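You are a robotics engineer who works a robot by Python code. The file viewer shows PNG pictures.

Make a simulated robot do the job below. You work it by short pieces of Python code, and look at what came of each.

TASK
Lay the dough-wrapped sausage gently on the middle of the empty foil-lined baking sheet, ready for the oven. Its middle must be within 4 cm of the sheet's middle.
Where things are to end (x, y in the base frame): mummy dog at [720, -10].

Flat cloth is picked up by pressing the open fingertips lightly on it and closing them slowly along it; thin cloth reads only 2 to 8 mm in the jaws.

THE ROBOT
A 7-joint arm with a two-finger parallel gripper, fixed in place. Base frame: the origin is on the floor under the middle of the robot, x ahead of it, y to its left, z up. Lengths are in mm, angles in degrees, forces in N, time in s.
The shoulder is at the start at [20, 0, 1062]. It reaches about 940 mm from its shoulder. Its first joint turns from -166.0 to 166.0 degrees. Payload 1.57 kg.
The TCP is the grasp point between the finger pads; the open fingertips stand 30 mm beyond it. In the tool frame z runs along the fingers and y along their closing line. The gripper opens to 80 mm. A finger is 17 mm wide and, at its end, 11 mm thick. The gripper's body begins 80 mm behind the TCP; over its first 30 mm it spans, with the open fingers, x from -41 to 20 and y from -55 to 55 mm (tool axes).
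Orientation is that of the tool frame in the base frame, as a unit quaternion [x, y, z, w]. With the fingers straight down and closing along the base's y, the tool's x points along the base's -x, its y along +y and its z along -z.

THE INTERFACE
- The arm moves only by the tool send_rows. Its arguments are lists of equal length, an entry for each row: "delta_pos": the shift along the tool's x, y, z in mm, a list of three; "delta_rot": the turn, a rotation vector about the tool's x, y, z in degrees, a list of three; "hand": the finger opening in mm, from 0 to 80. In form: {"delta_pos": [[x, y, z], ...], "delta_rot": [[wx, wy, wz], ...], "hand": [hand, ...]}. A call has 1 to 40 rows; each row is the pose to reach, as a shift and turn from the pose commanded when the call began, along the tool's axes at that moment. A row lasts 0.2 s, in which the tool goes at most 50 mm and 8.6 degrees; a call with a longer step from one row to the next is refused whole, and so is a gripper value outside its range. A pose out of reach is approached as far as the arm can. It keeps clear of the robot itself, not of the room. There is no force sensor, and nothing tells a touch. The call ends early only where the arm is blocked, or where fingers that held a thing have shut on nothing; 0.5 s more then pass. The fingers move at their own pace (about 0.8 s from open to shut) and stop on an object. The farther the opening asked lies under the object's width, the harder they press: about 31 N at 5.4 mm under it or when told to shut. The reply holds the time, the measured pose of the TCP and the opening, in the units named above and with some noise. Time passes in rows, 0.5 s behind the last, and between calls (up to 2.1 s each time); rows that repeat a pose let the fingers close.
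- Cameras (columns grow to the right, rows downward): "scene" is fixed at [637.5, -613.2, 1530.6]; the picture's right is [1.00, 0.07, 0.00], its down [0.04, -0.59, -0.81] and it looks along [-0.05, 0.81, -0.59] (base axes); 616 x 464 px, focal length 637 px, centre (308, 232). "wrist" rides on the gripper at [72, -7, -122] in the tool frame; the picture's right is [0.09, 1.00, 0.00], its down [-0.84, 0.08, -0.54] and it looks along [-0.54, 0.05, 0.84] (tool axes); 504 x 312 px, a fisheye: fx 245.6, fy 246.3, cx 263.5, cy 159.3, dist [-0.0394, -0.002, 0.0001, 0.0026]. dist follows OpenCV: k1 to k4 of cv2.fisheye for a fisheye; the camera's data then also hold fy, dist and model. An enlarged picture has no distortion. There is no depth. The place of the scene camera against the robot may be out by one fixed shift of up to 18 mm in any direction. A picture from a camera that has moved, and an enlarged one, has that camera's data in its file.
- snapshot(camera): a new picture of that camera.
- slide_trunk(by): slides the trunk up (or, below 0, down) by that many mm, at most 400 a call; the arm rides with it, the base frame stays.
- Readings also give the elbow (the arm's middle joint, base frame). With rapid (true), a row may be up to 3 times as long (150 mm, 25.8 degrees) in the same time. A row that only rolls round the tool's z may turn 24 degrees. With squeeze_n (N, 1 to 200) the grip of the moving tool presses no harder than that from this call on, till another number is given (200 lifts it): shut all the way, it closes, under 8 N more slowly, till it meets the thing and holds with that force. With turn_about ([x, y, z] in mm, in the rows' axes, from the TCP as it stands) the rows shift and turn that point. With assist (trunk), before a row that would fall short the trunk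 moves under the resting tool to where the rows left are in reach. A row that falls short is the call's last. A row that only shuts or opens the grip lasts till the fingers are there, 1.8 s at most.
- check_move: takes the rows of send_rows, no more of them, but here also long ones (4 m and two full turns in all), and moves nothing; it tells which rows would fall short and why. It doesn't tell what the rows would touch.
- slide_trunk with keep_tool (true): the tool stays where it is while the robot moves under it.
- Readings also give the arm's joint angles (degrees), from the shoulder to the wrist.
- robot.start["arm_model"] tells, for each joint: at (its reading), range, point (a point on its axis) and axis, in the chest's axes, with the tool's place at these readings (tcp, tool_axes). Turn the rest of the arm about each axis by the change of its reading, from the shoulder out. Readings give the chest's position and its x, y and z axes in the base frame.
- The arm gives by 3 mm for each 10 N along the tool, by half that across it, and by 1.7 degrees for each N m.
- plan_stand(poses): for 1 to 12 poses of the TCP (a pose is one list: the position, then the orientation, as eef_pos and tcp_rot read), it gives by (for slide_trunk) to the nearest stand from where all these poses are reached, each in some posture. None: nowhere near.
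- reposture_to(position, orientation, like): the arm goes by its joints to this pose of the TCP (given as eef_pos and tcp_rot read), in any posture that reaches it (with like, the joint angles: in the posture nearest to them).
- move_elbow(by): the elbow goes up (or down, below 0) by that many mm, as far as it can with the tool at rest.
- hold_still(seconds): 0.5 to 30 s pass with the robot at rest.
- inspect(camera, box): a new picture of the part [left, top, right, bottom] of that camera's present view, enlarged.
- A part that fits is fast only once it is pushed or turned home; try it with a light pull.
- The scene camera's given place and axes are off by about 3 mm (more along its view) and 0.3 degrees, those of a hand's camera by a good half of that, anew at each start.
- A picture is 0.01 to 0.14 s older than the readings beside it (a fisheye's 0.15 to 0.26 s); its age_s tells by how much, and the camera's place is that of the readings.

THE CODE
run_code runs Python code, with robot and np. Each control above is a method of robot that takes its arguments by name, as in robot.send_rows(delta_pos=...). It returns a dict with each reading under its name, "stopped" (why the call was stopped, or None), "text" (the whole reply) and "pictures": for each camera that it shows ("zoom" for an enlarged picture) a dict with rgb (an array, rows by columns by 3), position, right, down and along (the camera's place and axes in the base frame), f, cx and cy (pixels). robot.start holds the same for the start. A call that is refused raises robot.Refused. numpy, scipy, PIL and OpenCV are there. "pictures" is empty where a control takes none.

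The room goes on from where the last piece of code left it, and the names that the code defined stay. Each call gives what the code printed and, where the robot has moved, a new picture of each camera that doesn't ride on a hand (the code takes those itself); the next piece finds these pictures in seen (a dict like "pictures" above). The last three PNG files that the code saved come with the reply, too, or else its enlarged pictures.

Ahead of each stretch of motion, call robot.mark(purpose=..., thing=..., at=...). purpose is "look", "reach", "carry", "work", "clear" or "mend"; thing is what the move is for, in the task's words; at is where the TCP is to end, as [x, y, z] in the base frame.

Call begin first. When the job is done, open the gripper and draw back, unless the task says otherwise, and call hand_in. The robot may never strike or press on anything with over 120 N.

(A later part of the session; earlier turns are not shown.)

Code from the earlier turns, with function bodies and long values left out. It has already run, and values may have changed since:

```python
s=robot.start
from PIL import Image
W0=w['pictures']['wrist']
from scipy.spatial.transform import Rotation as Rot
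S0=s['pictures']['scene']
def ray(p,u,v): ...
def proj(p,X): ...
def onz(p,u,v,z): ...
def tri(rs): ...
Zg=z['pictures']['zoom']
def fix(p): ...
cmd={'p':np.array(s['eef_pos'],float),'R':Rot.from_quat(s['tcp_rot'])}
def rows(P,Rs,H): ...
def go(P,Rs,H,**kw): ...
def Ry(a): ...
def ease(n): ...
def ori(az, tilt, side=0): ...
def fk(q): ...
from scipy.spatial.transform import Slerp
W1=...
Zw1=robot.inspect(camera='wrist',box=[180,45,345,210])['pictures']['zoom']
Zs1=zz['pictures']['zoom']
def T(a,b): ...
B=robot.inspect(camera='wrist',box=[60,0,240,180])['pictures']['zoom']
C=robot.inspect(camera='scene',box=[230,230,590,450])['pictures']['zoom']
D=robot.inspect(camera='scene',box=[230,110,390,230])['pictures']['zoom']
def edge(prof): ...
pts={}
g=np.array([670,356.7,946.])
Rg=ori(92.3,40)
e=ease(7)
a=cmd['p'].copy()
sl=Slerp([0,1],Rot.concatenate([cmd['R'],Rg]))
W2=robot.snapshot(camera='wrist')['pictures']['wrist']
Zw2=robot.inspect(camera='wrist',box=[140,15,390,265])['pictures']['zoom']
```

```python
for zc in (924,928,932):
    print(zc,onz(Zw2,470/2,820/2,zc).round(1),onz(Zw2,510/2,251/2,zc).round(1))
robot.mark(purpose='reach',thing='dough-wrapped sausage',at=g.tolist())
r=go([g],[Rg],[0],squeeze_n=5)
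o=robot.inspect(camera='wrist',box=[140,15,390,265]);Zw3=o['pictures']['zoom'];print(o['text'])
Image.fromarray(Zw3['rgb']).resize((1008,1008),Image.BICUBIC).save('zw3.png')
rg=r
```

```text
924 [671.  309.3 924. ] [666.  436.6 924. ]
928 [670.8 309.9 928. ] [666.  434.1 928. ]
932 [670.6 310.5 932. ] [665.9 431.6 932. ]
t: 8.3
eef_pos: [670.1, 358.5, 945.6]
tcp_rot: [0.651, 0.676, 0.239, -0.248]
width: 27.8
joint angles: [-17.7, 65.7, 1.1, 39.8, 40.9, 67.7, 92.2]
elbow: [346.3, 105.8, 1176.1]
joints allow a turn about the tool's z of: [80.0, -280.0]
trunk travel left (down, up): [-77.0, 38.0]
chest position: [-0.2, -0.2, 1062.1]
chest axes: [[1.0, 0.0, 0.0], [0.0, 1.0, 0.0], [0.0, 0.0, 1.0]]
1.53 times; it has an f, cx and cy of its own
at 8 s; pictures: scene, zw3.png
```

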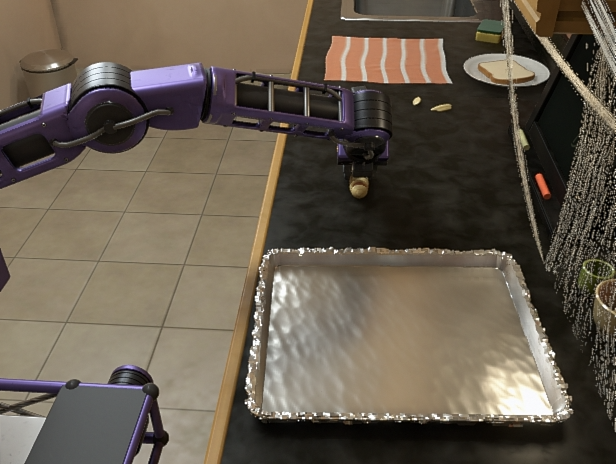

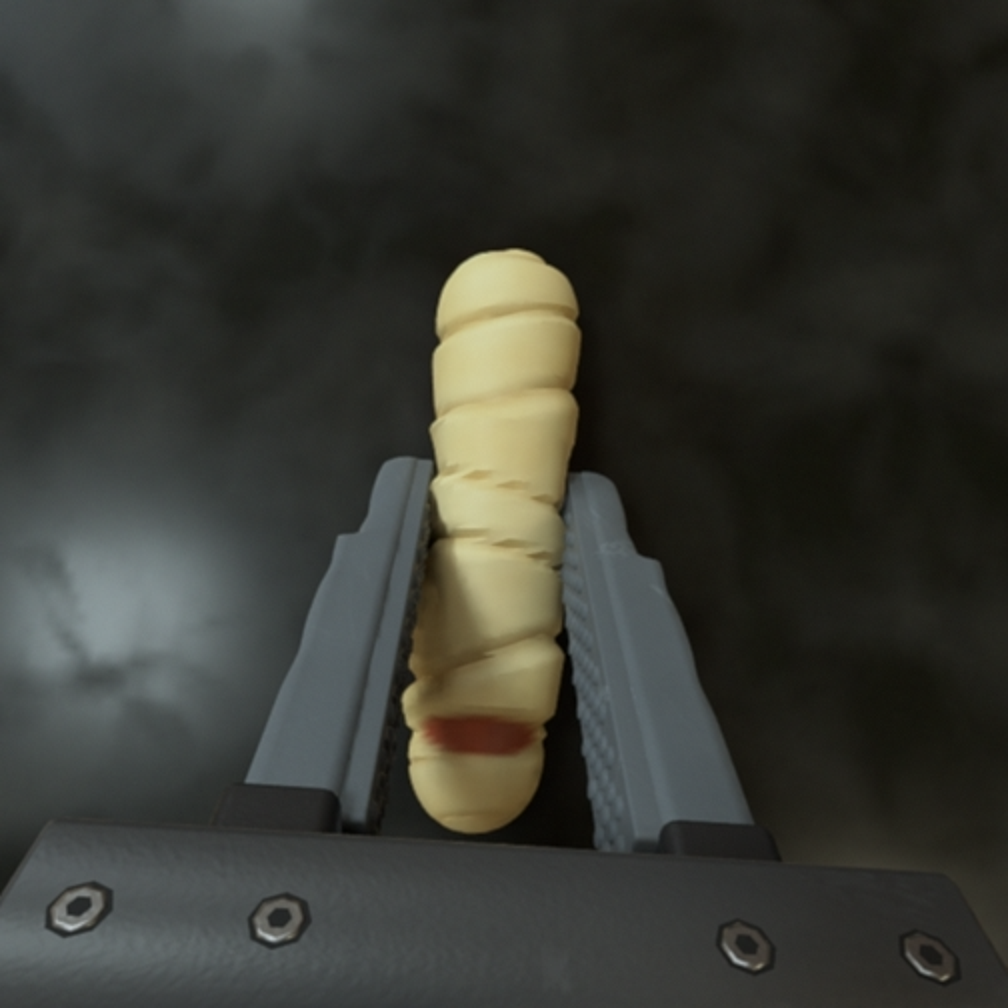

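```python
h=np.array([708,-11.2,978.]);Rp=ori(3,40)
B0,B1,B2,B3=g,np.array([664,345,1075.]),np.array([700,5,1065.]),h
tt=np.linspace(0,1,400)
cur=np.array([(1-t)**3*B0+3*t*(1-t)**2*B1+3*t*t*(1-t)*B2+t**3*B3 for t in tt])
L=np.r_[0,np.cumsum(np.linalg.norm(np.diff(cur,axis=0),axis=1))]
e=ease(24)
P=[np.array([np.interp(t*L[-1],L,cur[:,k]) for k in range(3)]) for t in e]
fr=[(g[1]-p[1])/(g[1]-h[1]) for p in P]
Rs=[ori(92.3+(3-92.3)*f,40) for f in fr]
print(np.c_[np.array(P),np.array(fr)*89].round())
c=robot.check_move(**rows(P,Rs,[0]*len(P)))['text'];print(c)
if 'every row' in c:
    robot.mark(purpose='carry',thing='dough-wrapped sausage',at=[708,-11.2,949])
    r=go(P,Rs,[0]*len(P))
    Zw4=robot.inspect(camera='wrist',box=[140,15,390,265])['pictures']['zoom']
    W4=robot.snapshot(camera='wrist')['pictures']['wrist']
    Zs4=robot.inspect(camera='scene',box=[320,250,480,370])['pictures']['zoom']
    Image.fromarray(Zw4['rgb']).resize((1008,1008),Image.BICUBIC).save('zw4.png')
    Image.fromarray(W4['rgb']).resize((1512,936),Image.BICUBIC).save('w4.png')
    Image.fromarray(Zs4['rgb']).resize((1232,928),Image.BICUBIC).save('zs4.png')
```

```text
[[ 6.700e+02  3.560e+02  9.480e+02  0.000e+00]
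 [ 6.700e+02  3.550e+02  9.540e+02  0.000e+00]
 [ 6.690e+02  3.530e+02  9.640e+02  1.000e+00]
 [ 6.690e+02  3.470e+02  9.760e+02  2.000e+00]
 [ 6.700e+02  3.370e+02  9.890e+02  5.000e+00]
 [ 6.700e+02  3.230e+02  1.002e+03  8.000e+00]
 [ 6.720e+02  3.050e+02  1.014e+03  1.300e+01]
 [ 6.730e+02  2.830e+02  1.023e+03  1.800e+01]
 [ 6.750e+02  2.600e+02  1.031e+03  2.300e+01]
 [ 6.780e+02  2.350e+02  1.037e+03  2.900e+01]
 [ 6.800e+02  2.090e+02  1.041e+03  3.600e+01]
 [ 6.830e+02  1.820e+02  1.043e+03  4.200e+01]
 [ 6.860e+02  1.550e+02  1.043e+03  4.900e+01]
 [ 6.890e+02  1.280e+02  1.042e+03  5.500e+01]
 [ 6.920e+02  1.030e+02  1.039e+03  6.100e+01]
 [ 6.940e+02  7.800e+01  1.035e+03  6.700e+01]
 [ 6.970e+02  5.600e+01  1.029e+03  7.300e+01]
 [ 7.000e+02  3.600e+01  1.022e+03  7.800e+01]
 [ 7.020e+02  1.900e+01  1.014e+03  8.200e+01]
 [ 7.040e+02  6.000e+00  1.004e+03  8.500e+01]
 [ 7.060e+02 -4.000e+00  9.950e+02  8.700e+01]
 [ 7.070e+02 -9.000e+00  9.860e+02  8.800e+01]
 [ 7.080e+02 -1.100e+01  9.800e+02  8.900e+01]
 [ 7.080e+02 -1.100e+01  9.780e+02  8.900e+01]]
every row is in reach
t: 13.5
eef_pos: [708.5, -10.7, 977.9]
tcp_rot: [0.939, 0.024, 0.342, -0.01]
width: 27.6
joint angles: [-13.8, 38.2, -22.3, 90.4, 51.2, 19.2, 133.9]
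elbow: [263.1, 45.8, 1322.8]
joints allow a turn about the tool's z of: [50.0, -360.0]
trunk travel left (down, up): [-77.0, 38.0]
chest position: [-0.2, -0.3, 1062.1]
chest axes: [[1.0, 0.0, 0.0], [0.0, 1.0, 0.0001], [0.0, -0.0001, 1.0]]
at 13 s; pictures: scene, zw4.png, w4.png, zs4.png
```

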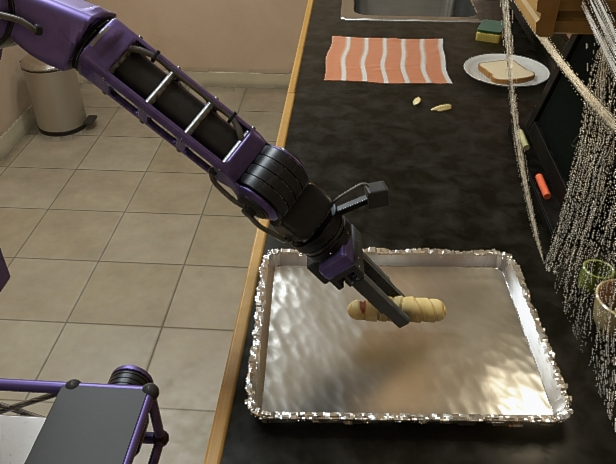

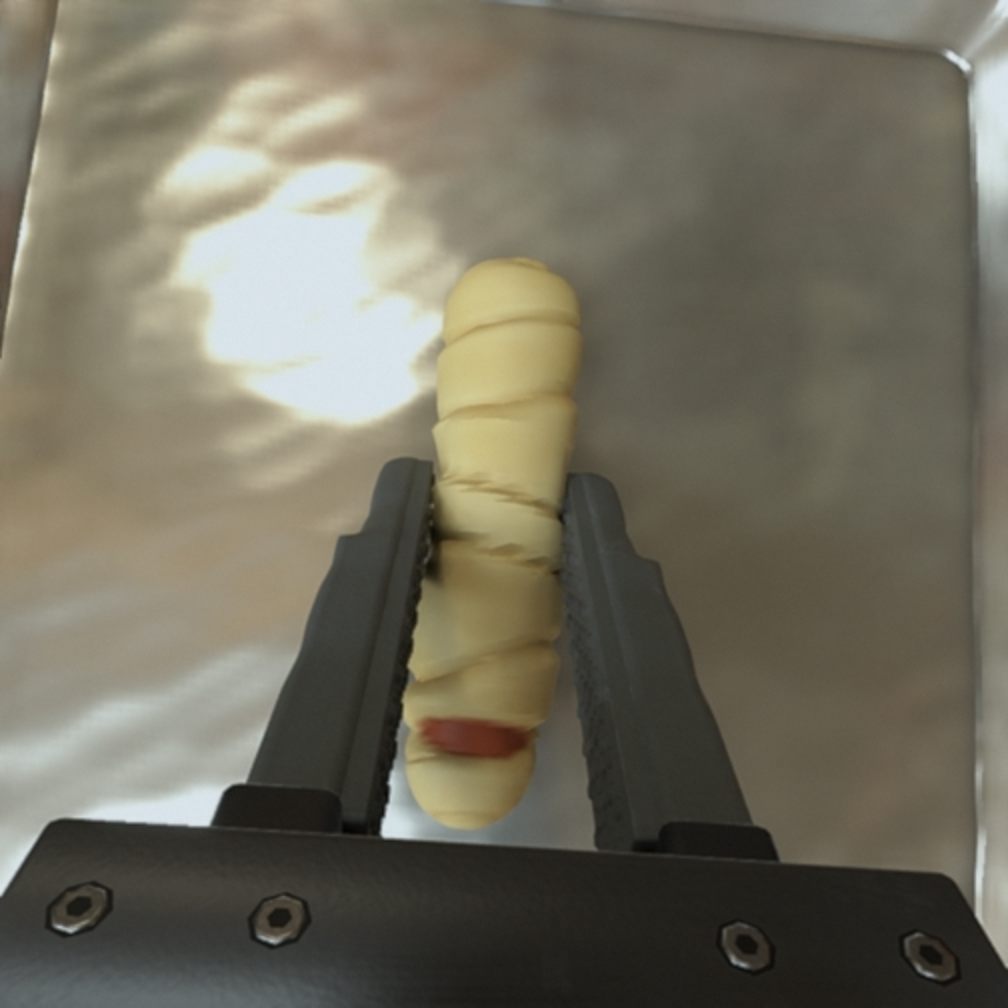

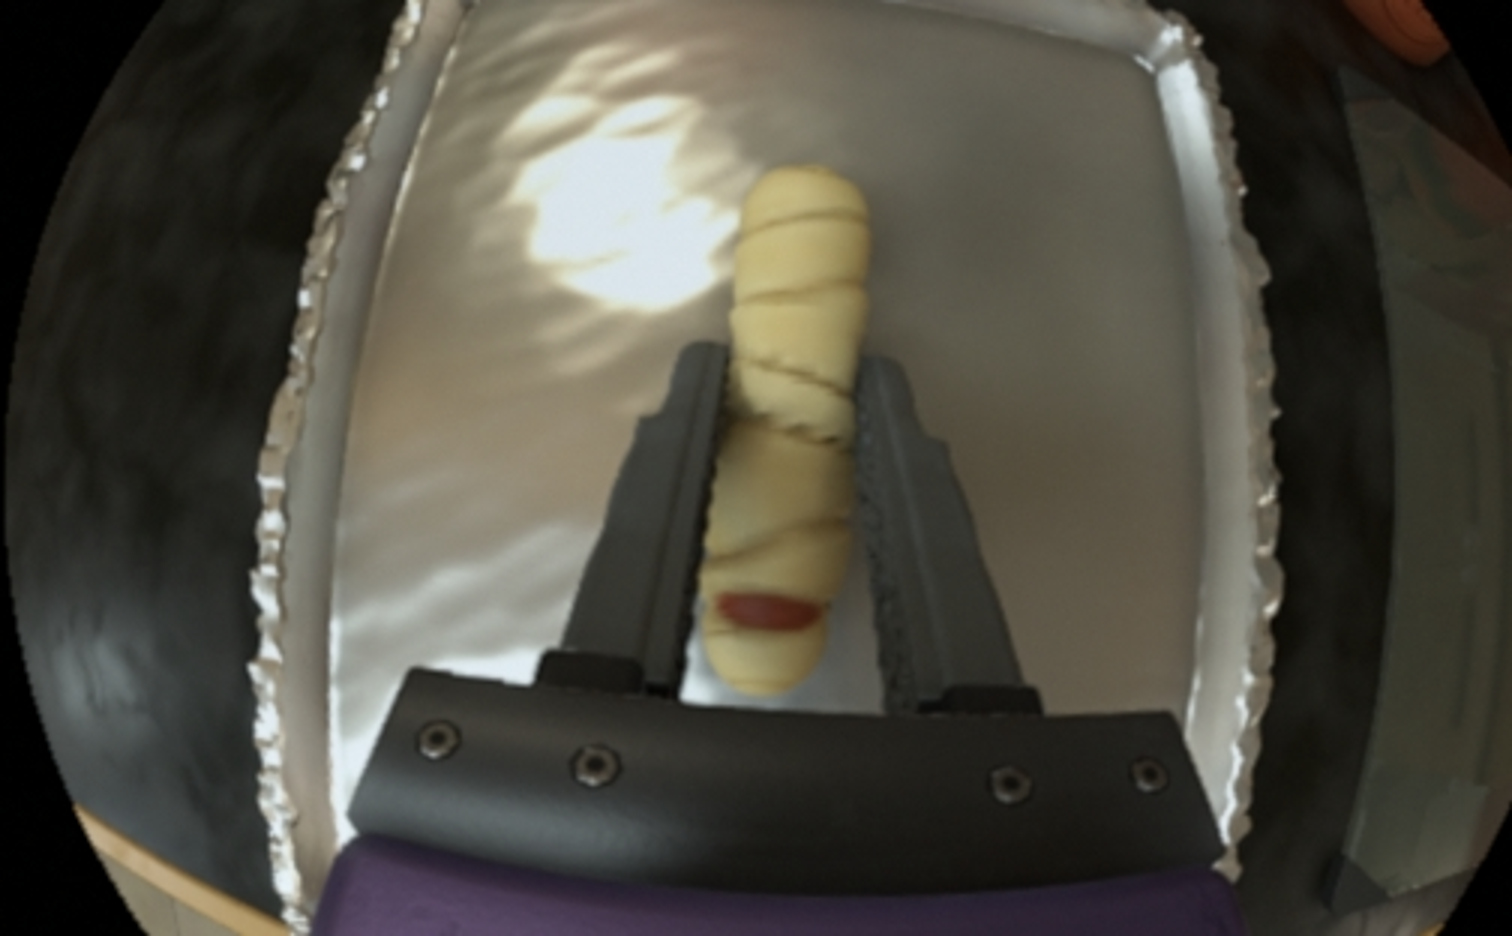

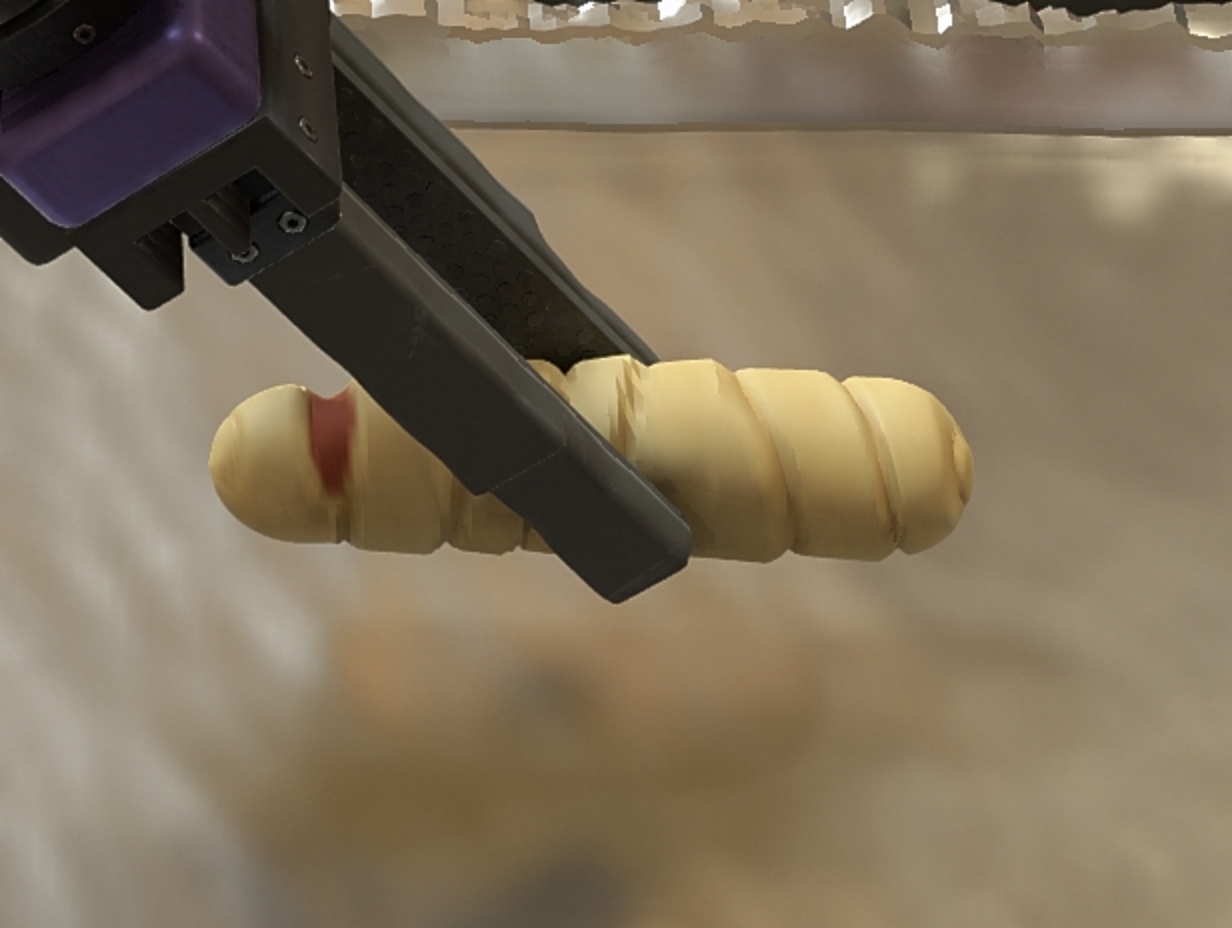

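```python
Rm=Rot.from_quat(r['tcp_rot']);pm=np.array(r['eef_pos'])
for x in (-8.5,8.5):
  for y in (13.8,22,24.8):
    X=pm+Rm.apply([x,y,30]);print(x,y,X.round(1),(proj(fix(Zs4),X)*2).round())
print('head',tri([ray(Zw4,468/2,829/2),ray(fix(Zs4),209/2,462/2)]))
print('tail',tri([ray(Zw4,515/2,258/2),ray(fix(Zs4),973/2,465/2)]))
for zf in (910,914,918,922):
    print(zf,'w',[onz(Zw4,u/2,v/2,zf)[:2].round(1).tolist() for u,v in [(47,75),(30,190),(6,335),(970,90),(975,850),(900,48)]],'s',[onz(fix(Zs4),u/2,v/2,zf)[:2].round(1).tolist() for u,v in [(900,131),(1220,134)]],[onz(fix(C),u/2,v/2,zf)[:2].round(1).tolist() for u,v in [(860,257),(1090,720)]])
```

```text
-8.5 13.8 [722.  -23.7 949.4] [607. 562.]
-8.5 22 [722.4 -31.9 949.4] [612. 597.]
-8.5 24.8 [722.6 -34.7 949.4] [614. 609.]
8.5 13.8 [735.  -23.1 960.4] [692. 515.]
8.5 22 [735.4 -31.3 960.3] [698. 550.]
8.5 24.8 [735.6 -34.1 960.3] [700. 562.]
head (array([656.4, -11.8, 956.4]), [0.8, 0.8])
tail (array([782.7,  -6.8, 959.4]), [0.1, 0.1])
910 w [[848.8, 135.7], [812.3, 133.4], [768.2, 131.4], [892.2, -143.5], [659.1, -154.5], [903.0, -120.0]] s [[790.4, 142.2], [853.1, 145.5]] [[857.1, 143.9], [898.6, -107.5]]
914 w [[845.7, 133.0], [809.8, 130.8], [766.6, 128.8], [888.2, -140.8], [659.6, -151.6], [898.8, -117.8]] s [[789.4, 137.2], [851.8, 140.5]] [[855.7, 138.9], [897.0, -110.8]]
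918 w [[842.5, 130.3], [807.4, 128.1], [765.0, 126.1], [884.2, -138.2], [660.1, -148.7], [894.6, -115.6]] s [[788.5, 132.3], [850.4, 135.6]] [[854.3, 133.9], [895.3, -114.2]]
922 w [[839.3, 127.6], [804.9, 125.4], [763.4, 123.5], [880.2, -135.5], [660.6, -145.8], [890.4, -113.4]] s [[787.6, 127.3], [849.1, 130.6]] [[853.0, 129.0], [893.7, -117.5]]
at 13 s; pictures: none, as the robot has not moved
```

```python
E1=robot.inspect(camera='wrist',box=[100,0,190,90])['pictures']['zoom']
E2=robot.inspect(camera='scene',box=[425,230,529,308])['pictures']['zoom']
E3=robot.inspect(camera='wrist',box=[340,0,430,90])['pictures']['zoom']
Image.fromarray(E1['rgb']).resize((1008,1008),Image.BICUBIC).save('e1.png')
Image.fromarray(E2['rgb']).resize((1232,928),Image.BICUBIC).save('e2.png')
Image.fromarray(E3['rgb']).resize((1008,1008),Image.BICUBIC).save('e3.png')
for zc in (908,912,916): print(zc,[onz(W4,u/3,v/3,zc).round(1) for u,v in [(80,806),(180,868),(275,925)]])
```

```text
908 [array([523.1, 287.3, 908. ]), array([523.7, 211.7, 908. ]), array([519.6, 158.3, 908. ])]
912 [array([526.2, 281.7, 912. ]), array([526.8, 207.5, 912. ]), array([522.8, 155.2, 912. ])]
916 [array([529.3, 276.1, 916. ]), array([529.9, 203.4, 916. ]), array([525.9, 152.1, 916. ])]
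at 13 s; pictures: e1.png, e2.png, e3.png
```

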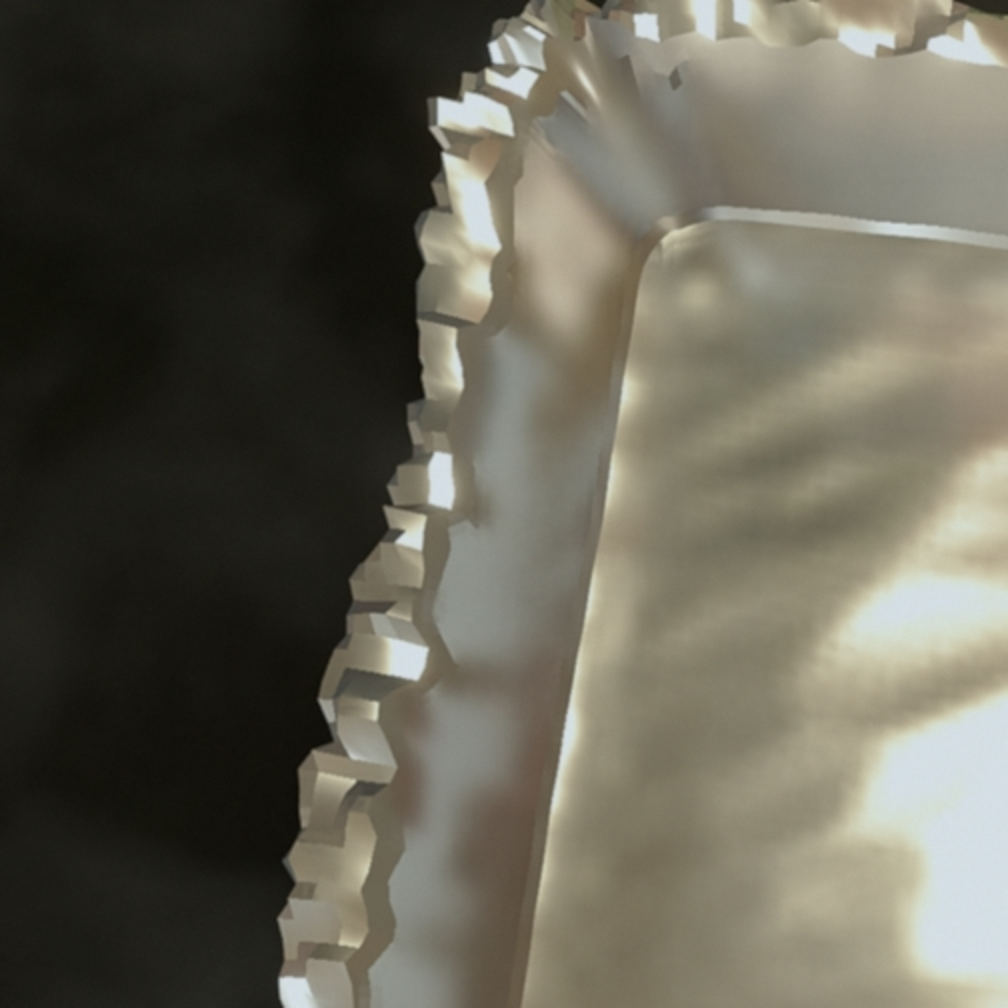

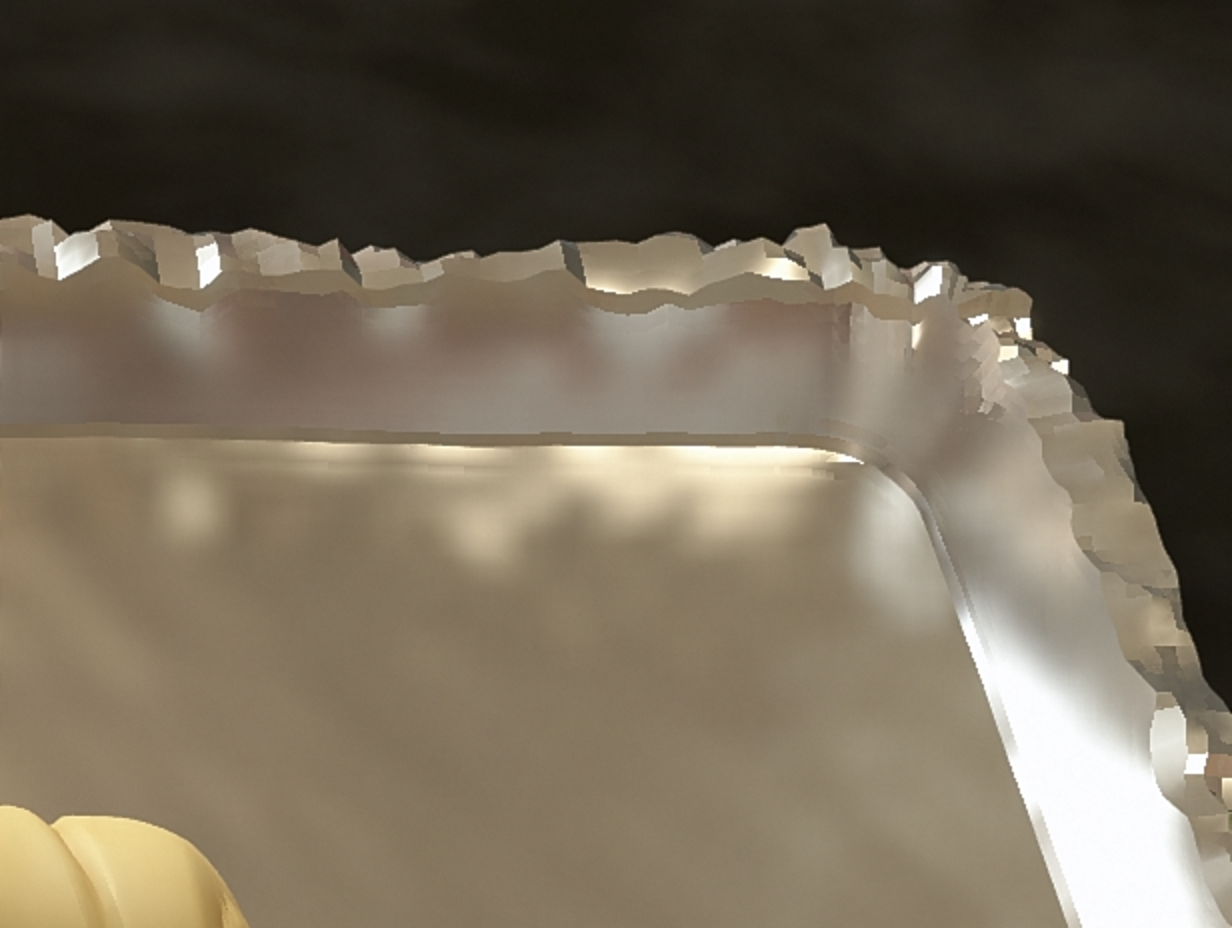

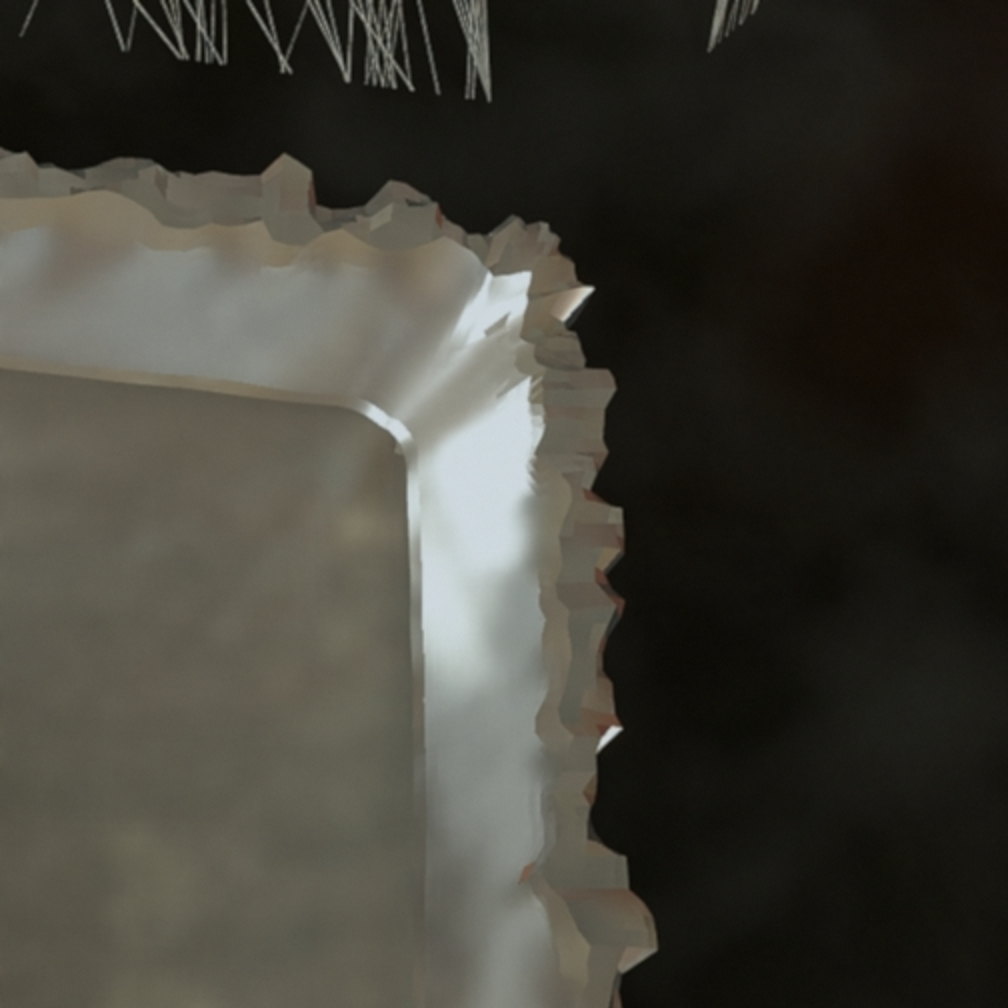

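```python
from scipy.optimize import least_squares
pose0=(np.array(s['eef_pos']),Rot.from_quat(s['tcp_rot']))
pose1=(np.array([668.9,331.6,1010.1]),Rot.from_quat([0.652,0.676,0.239,-0.247]))
pose4=(pm,Rm)
def adj(p,dp,dr):
    M=np.c_[p['right'],p['down'],p['along']];q=dict(p)
    q['position']=np.array(p['position'])+M@dp
    M2=M@Rot.from_rotvec(np.radians(dr)).as_matrix()
    q['right'],q['down'],q['along']=M2.T;return q
def res(x,show=False):
    out=[]
    Sc=lambda p:adj(p,x[0:3],x[3:6])
    Wr=lambda p,k:adj(p,x[6:9]+x[12+6*k:15+6*k],x[9:12]+x[15+6*k:18+6*k])
    out+=list(x[0:3]/10)+list(x[3:6]/.25)+list(x[6:9]/1.5)+list(x[9:12]/.15)
    for k in range(3): out+=list(x[12+6*k:15+6*k]/.8)+list(x[15+6*k:18+6*k]/.15)
    zc,xe,se,zf,yf,xf,ang=x[30:37]
    def pt(p,u,v,X,sg):
        o,d=ray(p,u,v);e=(X-o)-((X-o)@d)*d;out.extend([e@p['right']/sg,e@p['down']/sg])
    tp=lambda P_,l:P_[0]+P_[1].apply(l)
    pt(Sc(Zg),265,402,tp(pose0,[0,-50,30]),1.5);pt(Sc(Zg),344,306,tp(pose0,[0,40.5,30]),1.2)
    pt(Sc(Zs1),181,213.5,tp(pose1,[-8.2,-40.7,30]),1);pt(Sc(Zs1),425.5,217,tp(pose1,[-8.2,40.7,30]),1)
    pt(Sc(Zs4),(615+688)/4,(603+562)/4,tp(pose4,[0,23.8,30]),1)
    pt(adj(Zw1,x[6:9],x[9:12]),188/2,450/2,tp(pose1,[8.2,-40.4,30]),.7);pt(adj(Zw1,x[6:9],x[9:12]),835/2,507/2,tp(pose1,[8.2,40.4,30]),.7)
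    def two(r1,r2,sg):
        n=np.cross(r1[1],r2[1]);out.append((r1[0]-r2[0])@n/np.linalg.norm(n)/sg)
        if show: print(tri([r1,r2]))
    for a,b in [((523,523),(612,567)),((487,447),(578,531))]: two(ray(Wr(Zw1,1),a[0]/2,a[1]/2),ray(Sc(Zs1),b[0]/2,b[1]/2),.5)
    for a,b in [((468,829),(209,462)),((515,258),(973,465))]: two(ray(Wr(Zw4,2),a[0]/2,a[1]/2),ray(Sc(Zs4),b[0]/2,b[1]/2),1)
    for a,b in [((429,98),(826,224)),((420,316),(561,240))]: two(ray(Wr(E1,2),a[0]/2,a[1]/2),ray(Sc(E2),b[0]/2,b[1]/2),.7)
    for p,uv,sg in [(Wr(W0,0),pts['W0'][1][::2],2.5),(Wr(B,1),pts['B'][1][::2],.7),(Sc(D),pts['D'][1][::2],.7),(Sc(C),[(151/2,10/2),(88/2,345/2),(10/2,725/2)],1.2),(Wr(W4,2),[(80/3,806/3),(180/3,868/3)],2.5)]:
        for u,v in uv:
            X=onz(p,u,v,zc);out.append((X[0]-xe-se*X[1]/1000)/sg)
    a=np.radians(ang);ex=np.array([np.cos(a),np.sin(a),0]);ey=np.array([-np.sin(a),np.cos(a),0]);c0=np.array([720,-10,0])
    for p,uv in [(Wr(E1,2),[(637,290),(523,1000)]),(Sc(E2),[(10,437),(780,446)]),(Sc(C),[(200,253)])]:
        for u,v in uv: out.append(((onz(p,u/2,v/2,zf)-c0)@ey-yf)/.6)
    for p,uv in [(Wr(E1,2),[(740,220),(1000,245)]),(Wr(E3,2),[(10,370),(330,404)]),(Sc(E2),[(935,545),(1068,920)]),(Sc(C),[(1090,720)])]:
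        for u,v in uv: out.append(((onz(p,u/2,v/2,zf)-c0)@ex-xf)/.6)
    return np.array(out)
x0=np.zeros(37);x0[:2]=8.5,10;x0[30:]=911,523,0,915,137,172,3
f=least_squares(res,x0);cov=np.linalg.inv(f.jac.T@f.jac)
np.set_printoptions(suppress=True)
print(f.cost,f.x[:12].round(2),f.x[30:].round(1),np.sqrt(np.diag(cov))[30:].round(1));print(res(f.x,True).round(1))
```

```text
13.991728289803689 [11.97  5.74 -2.92 -0.27 -0.22  0.16 -0.02  0.67 -1.46  0.07 -0.01 -0.11] [910.7 522.9  -1.3 917.8 136.4 171.1   3.1] [1.9 1.  2.6 1.7 1.8 1.4 0.1]
(array([671.2, 366.1, 941.6]), [0.3, 0.3])
(array([664.6, 378.2, 941.5]), [0.3, 0.3])
(array([656. , -11.6, 956.4]), [0.2, 0.2])
(array([783.6,  -6. , 958.5]), [0.3, 0.3])
(array([874.1, 153.6, 938.9]), [0.1, 0.1])
(array([839.9, 146.9, 939.8]), [0.1, 0.1])
[ 1.2  0.6 -0.3 -1.1 -0.9  0.7 -0.   0.4 -1.   0.5 -0.1 -0.7 -0.   0.
 -0.  -0.  -0.  -0.1  0.1  0.1  0.1  0.2  0.1 -0.3 -0.4  0.1 -0.7  0.4
 -0.3 -0.3 -0.2  0.7 -0.3  1.1  0.3 -0.8 -0.  -1.1  0.2 -0.3  0.3  0.2
  0.  -0.1  1.3 -1.3  0.3  0.6 -0.3 -0.3 -0.4  0.2  0.2  0.2  0.2 -0.5
  0.2  0.3 -0.8 -0.7  1.   0.4 -0.1  0.2 -0.  -0.1  1.7  0.1 -1.6 -0.4
  0.9 -0.7  0.1  0.9  0.6 -1.3]
at 13 s; pictures: none, as the robot has not moved
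```

```python
pl=np.array([708.5,-11.8,950.])
robot.mark(purpose='carry',thing='dough-wrapped sausage',at=pl.tolist())
a=cmd['p'].copy();fr=[.1,.3,.52,.7,.84,.94,1]
r=go([a+(pl-a)*t for t in fr],[Rp]*7,[0]*7)
Zw5=robot.inspect(camera='wrist',box=[140,15,390,265])['pictures']['zoom']
Zs5=robot.inspect(camera='scene',box=[320,250,480,370])['pictures']['zoom']
Image.fromarray(Zw5['rgb']).resize((1008,1008),Image.BICUBIC).save('zw5.png')
Image.fromarray(Zs5['rgb']).resize((1232,928),Image.BICUBIC).save('zs5.png')
```

```text
t: 15.2
eef_pos: [710.4, -11.8, 951.4]
tcp_rot: [0.939, 0.024, 0.342, -0.01]
width: 27.6
joint angles: [-10.6, 40.1, -17.9, 91.0, 54.0, 15.8, 129.7]
elbow: [275.7, 37.9, 1316.2]
joints allow a turn about the tool's z of: [50.0, -360.0]
trunk travel left (down, up): [-77.0, 38.0]
chest position: [-0.2, -0.2, 1062.1]
chest axes: [[1.0, 0.0, 0.0], [0.0, 1.0, 0.0], [0.0, 0.0, 1.0]]
at 15 s; pictures: scene, zw5.png, zs5.png
```

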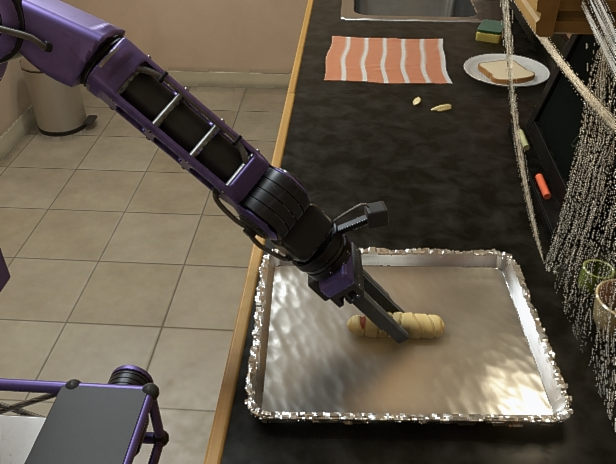

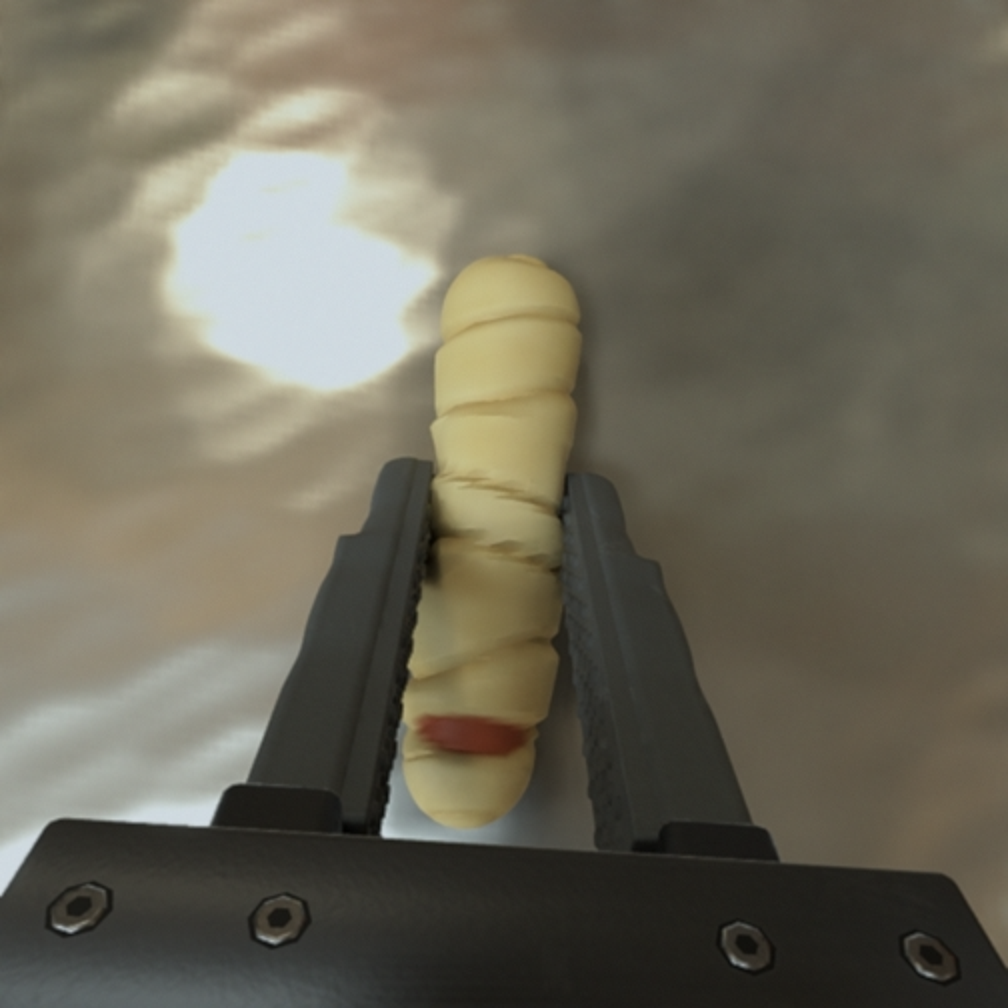

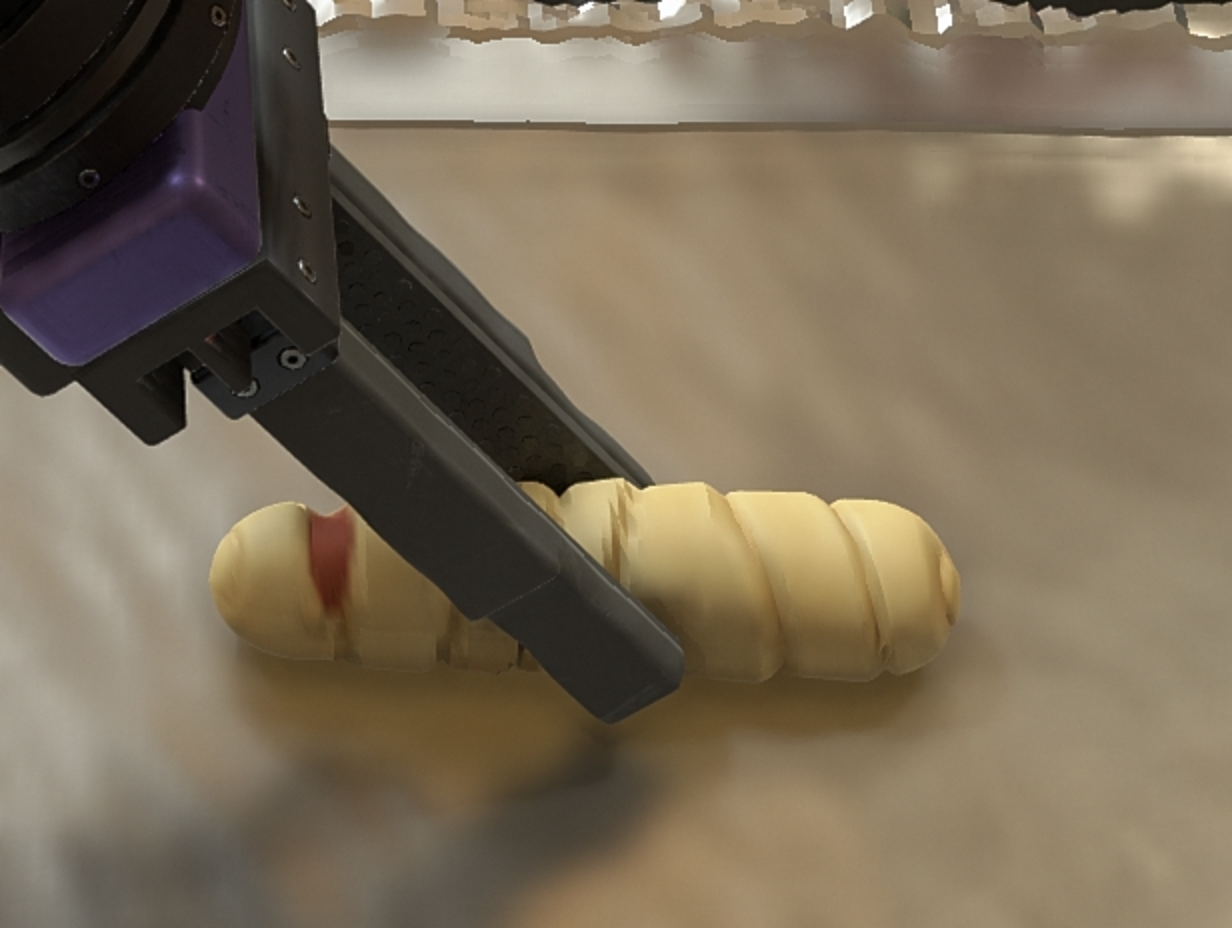

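```python
out=np.array([620,-16,1085.])
robot.mark(purpose='clear',thing='dough-wrapped sausage',at=out.tolist())
a=cmd['p'].copy();e=ease(9);c1=a+np.array([-25,-1,70])
P=[a]*3+[(1-t)**2*a+2*t*(1-t)*c1+t*t*out for t in e]
r=go(P,[Rp]*len(P),[33,41,52,62,72]+[80]*7)
Zs6=robot.inspect(camera='scene',box=[320,250,480,370])['pictures']['zoom']
W6=robot.snapshot(camera='wrist')['pictures']['wrist']
Image.fromarray(W6['rgb']).resize((1008,624),Image.BICUBIC).save('w6.png')
Image.fromarray(Zs6['rgb']).resize((1232,928),Image.BICUBIC).save('zs6.png')
```

```text
t: 18.6
eef_pos: [621.2, -14.6, 1084.9]
tcp_rot: [0.939, 0.023, 0.342, -0.009]
width: 79.5
joint angles: [-26.5, 19.0, -35.6, 103.4, 38.3, 24.9, 143.6]
elbow: [157.8, 45.5, 1391.6]
joints allow a turn about the tool's z of: [50.0, -360.0]
trunk travel left (down, up): [-77.0, 38.0]
chest position: [-0.3, -0.2, 1062.1]
chest axes: [[1.0, 0.0, 0.0001], [0.0, 1.0, 0.0], [-0.0001, 0.0, 1.0]]
at 19 s; pictures: scene, w6.png, zs6.png
```

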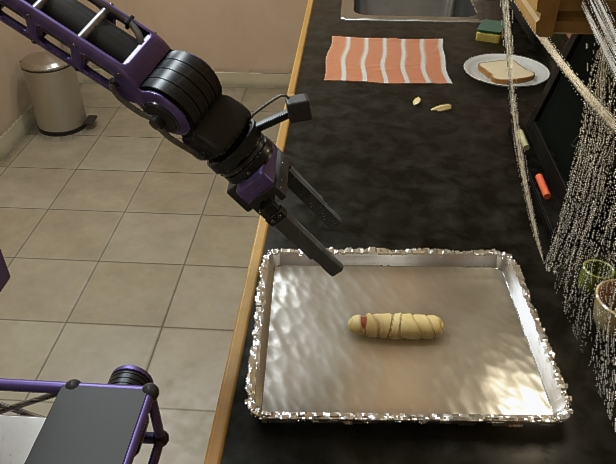

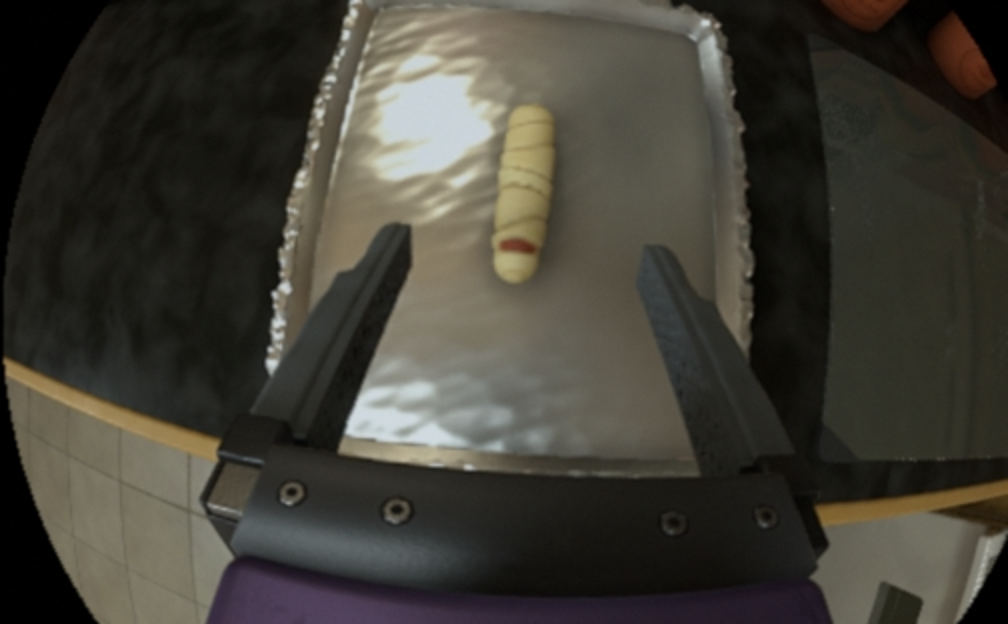

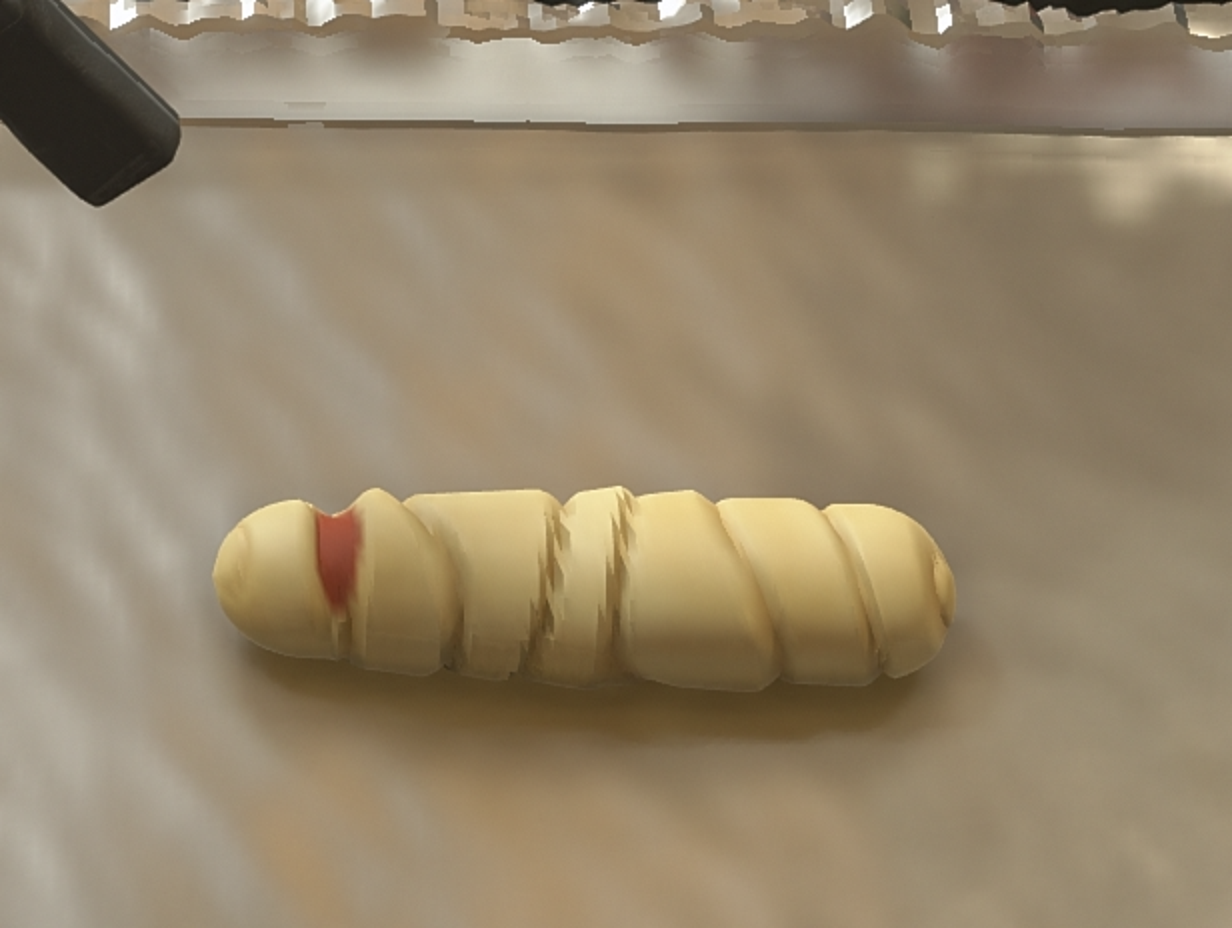

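```python
hd=tri([ray(W6,514/2,283/2),ray(fix(Zs6),213/2,575/2)]);tl=tri([ray(W6,533/2,104/2),ray(fix(Zs6),956/2,595/2)])
m=(hd[0]+tl[0])/2;print(hd,tl,m,np.linalg.norm(m[:2]-[720,-10]))
Zs7=robot.inspect(camera='scene',box=[320,250,480,370])['pictures']['zoom']
print(np.abs(Zs7['rgb'].astype(float)-Zs6['rgb']).mean())
```

```text
(array([656.8, -11.2, 929.7]), [0.5, 0.5]) (array([783.7,  -7.8, 930.7]), [0.6, 0.6]) [720.25  -9.5  930.2 ] 0.5590169943749475
0.7991642875802358
at 19 s; pictures: 050_zoom.png
```

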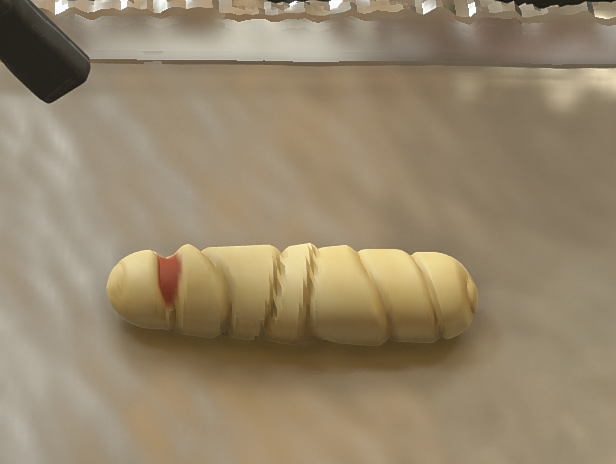

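Request:
hand_in()

```text
Handed in.
```

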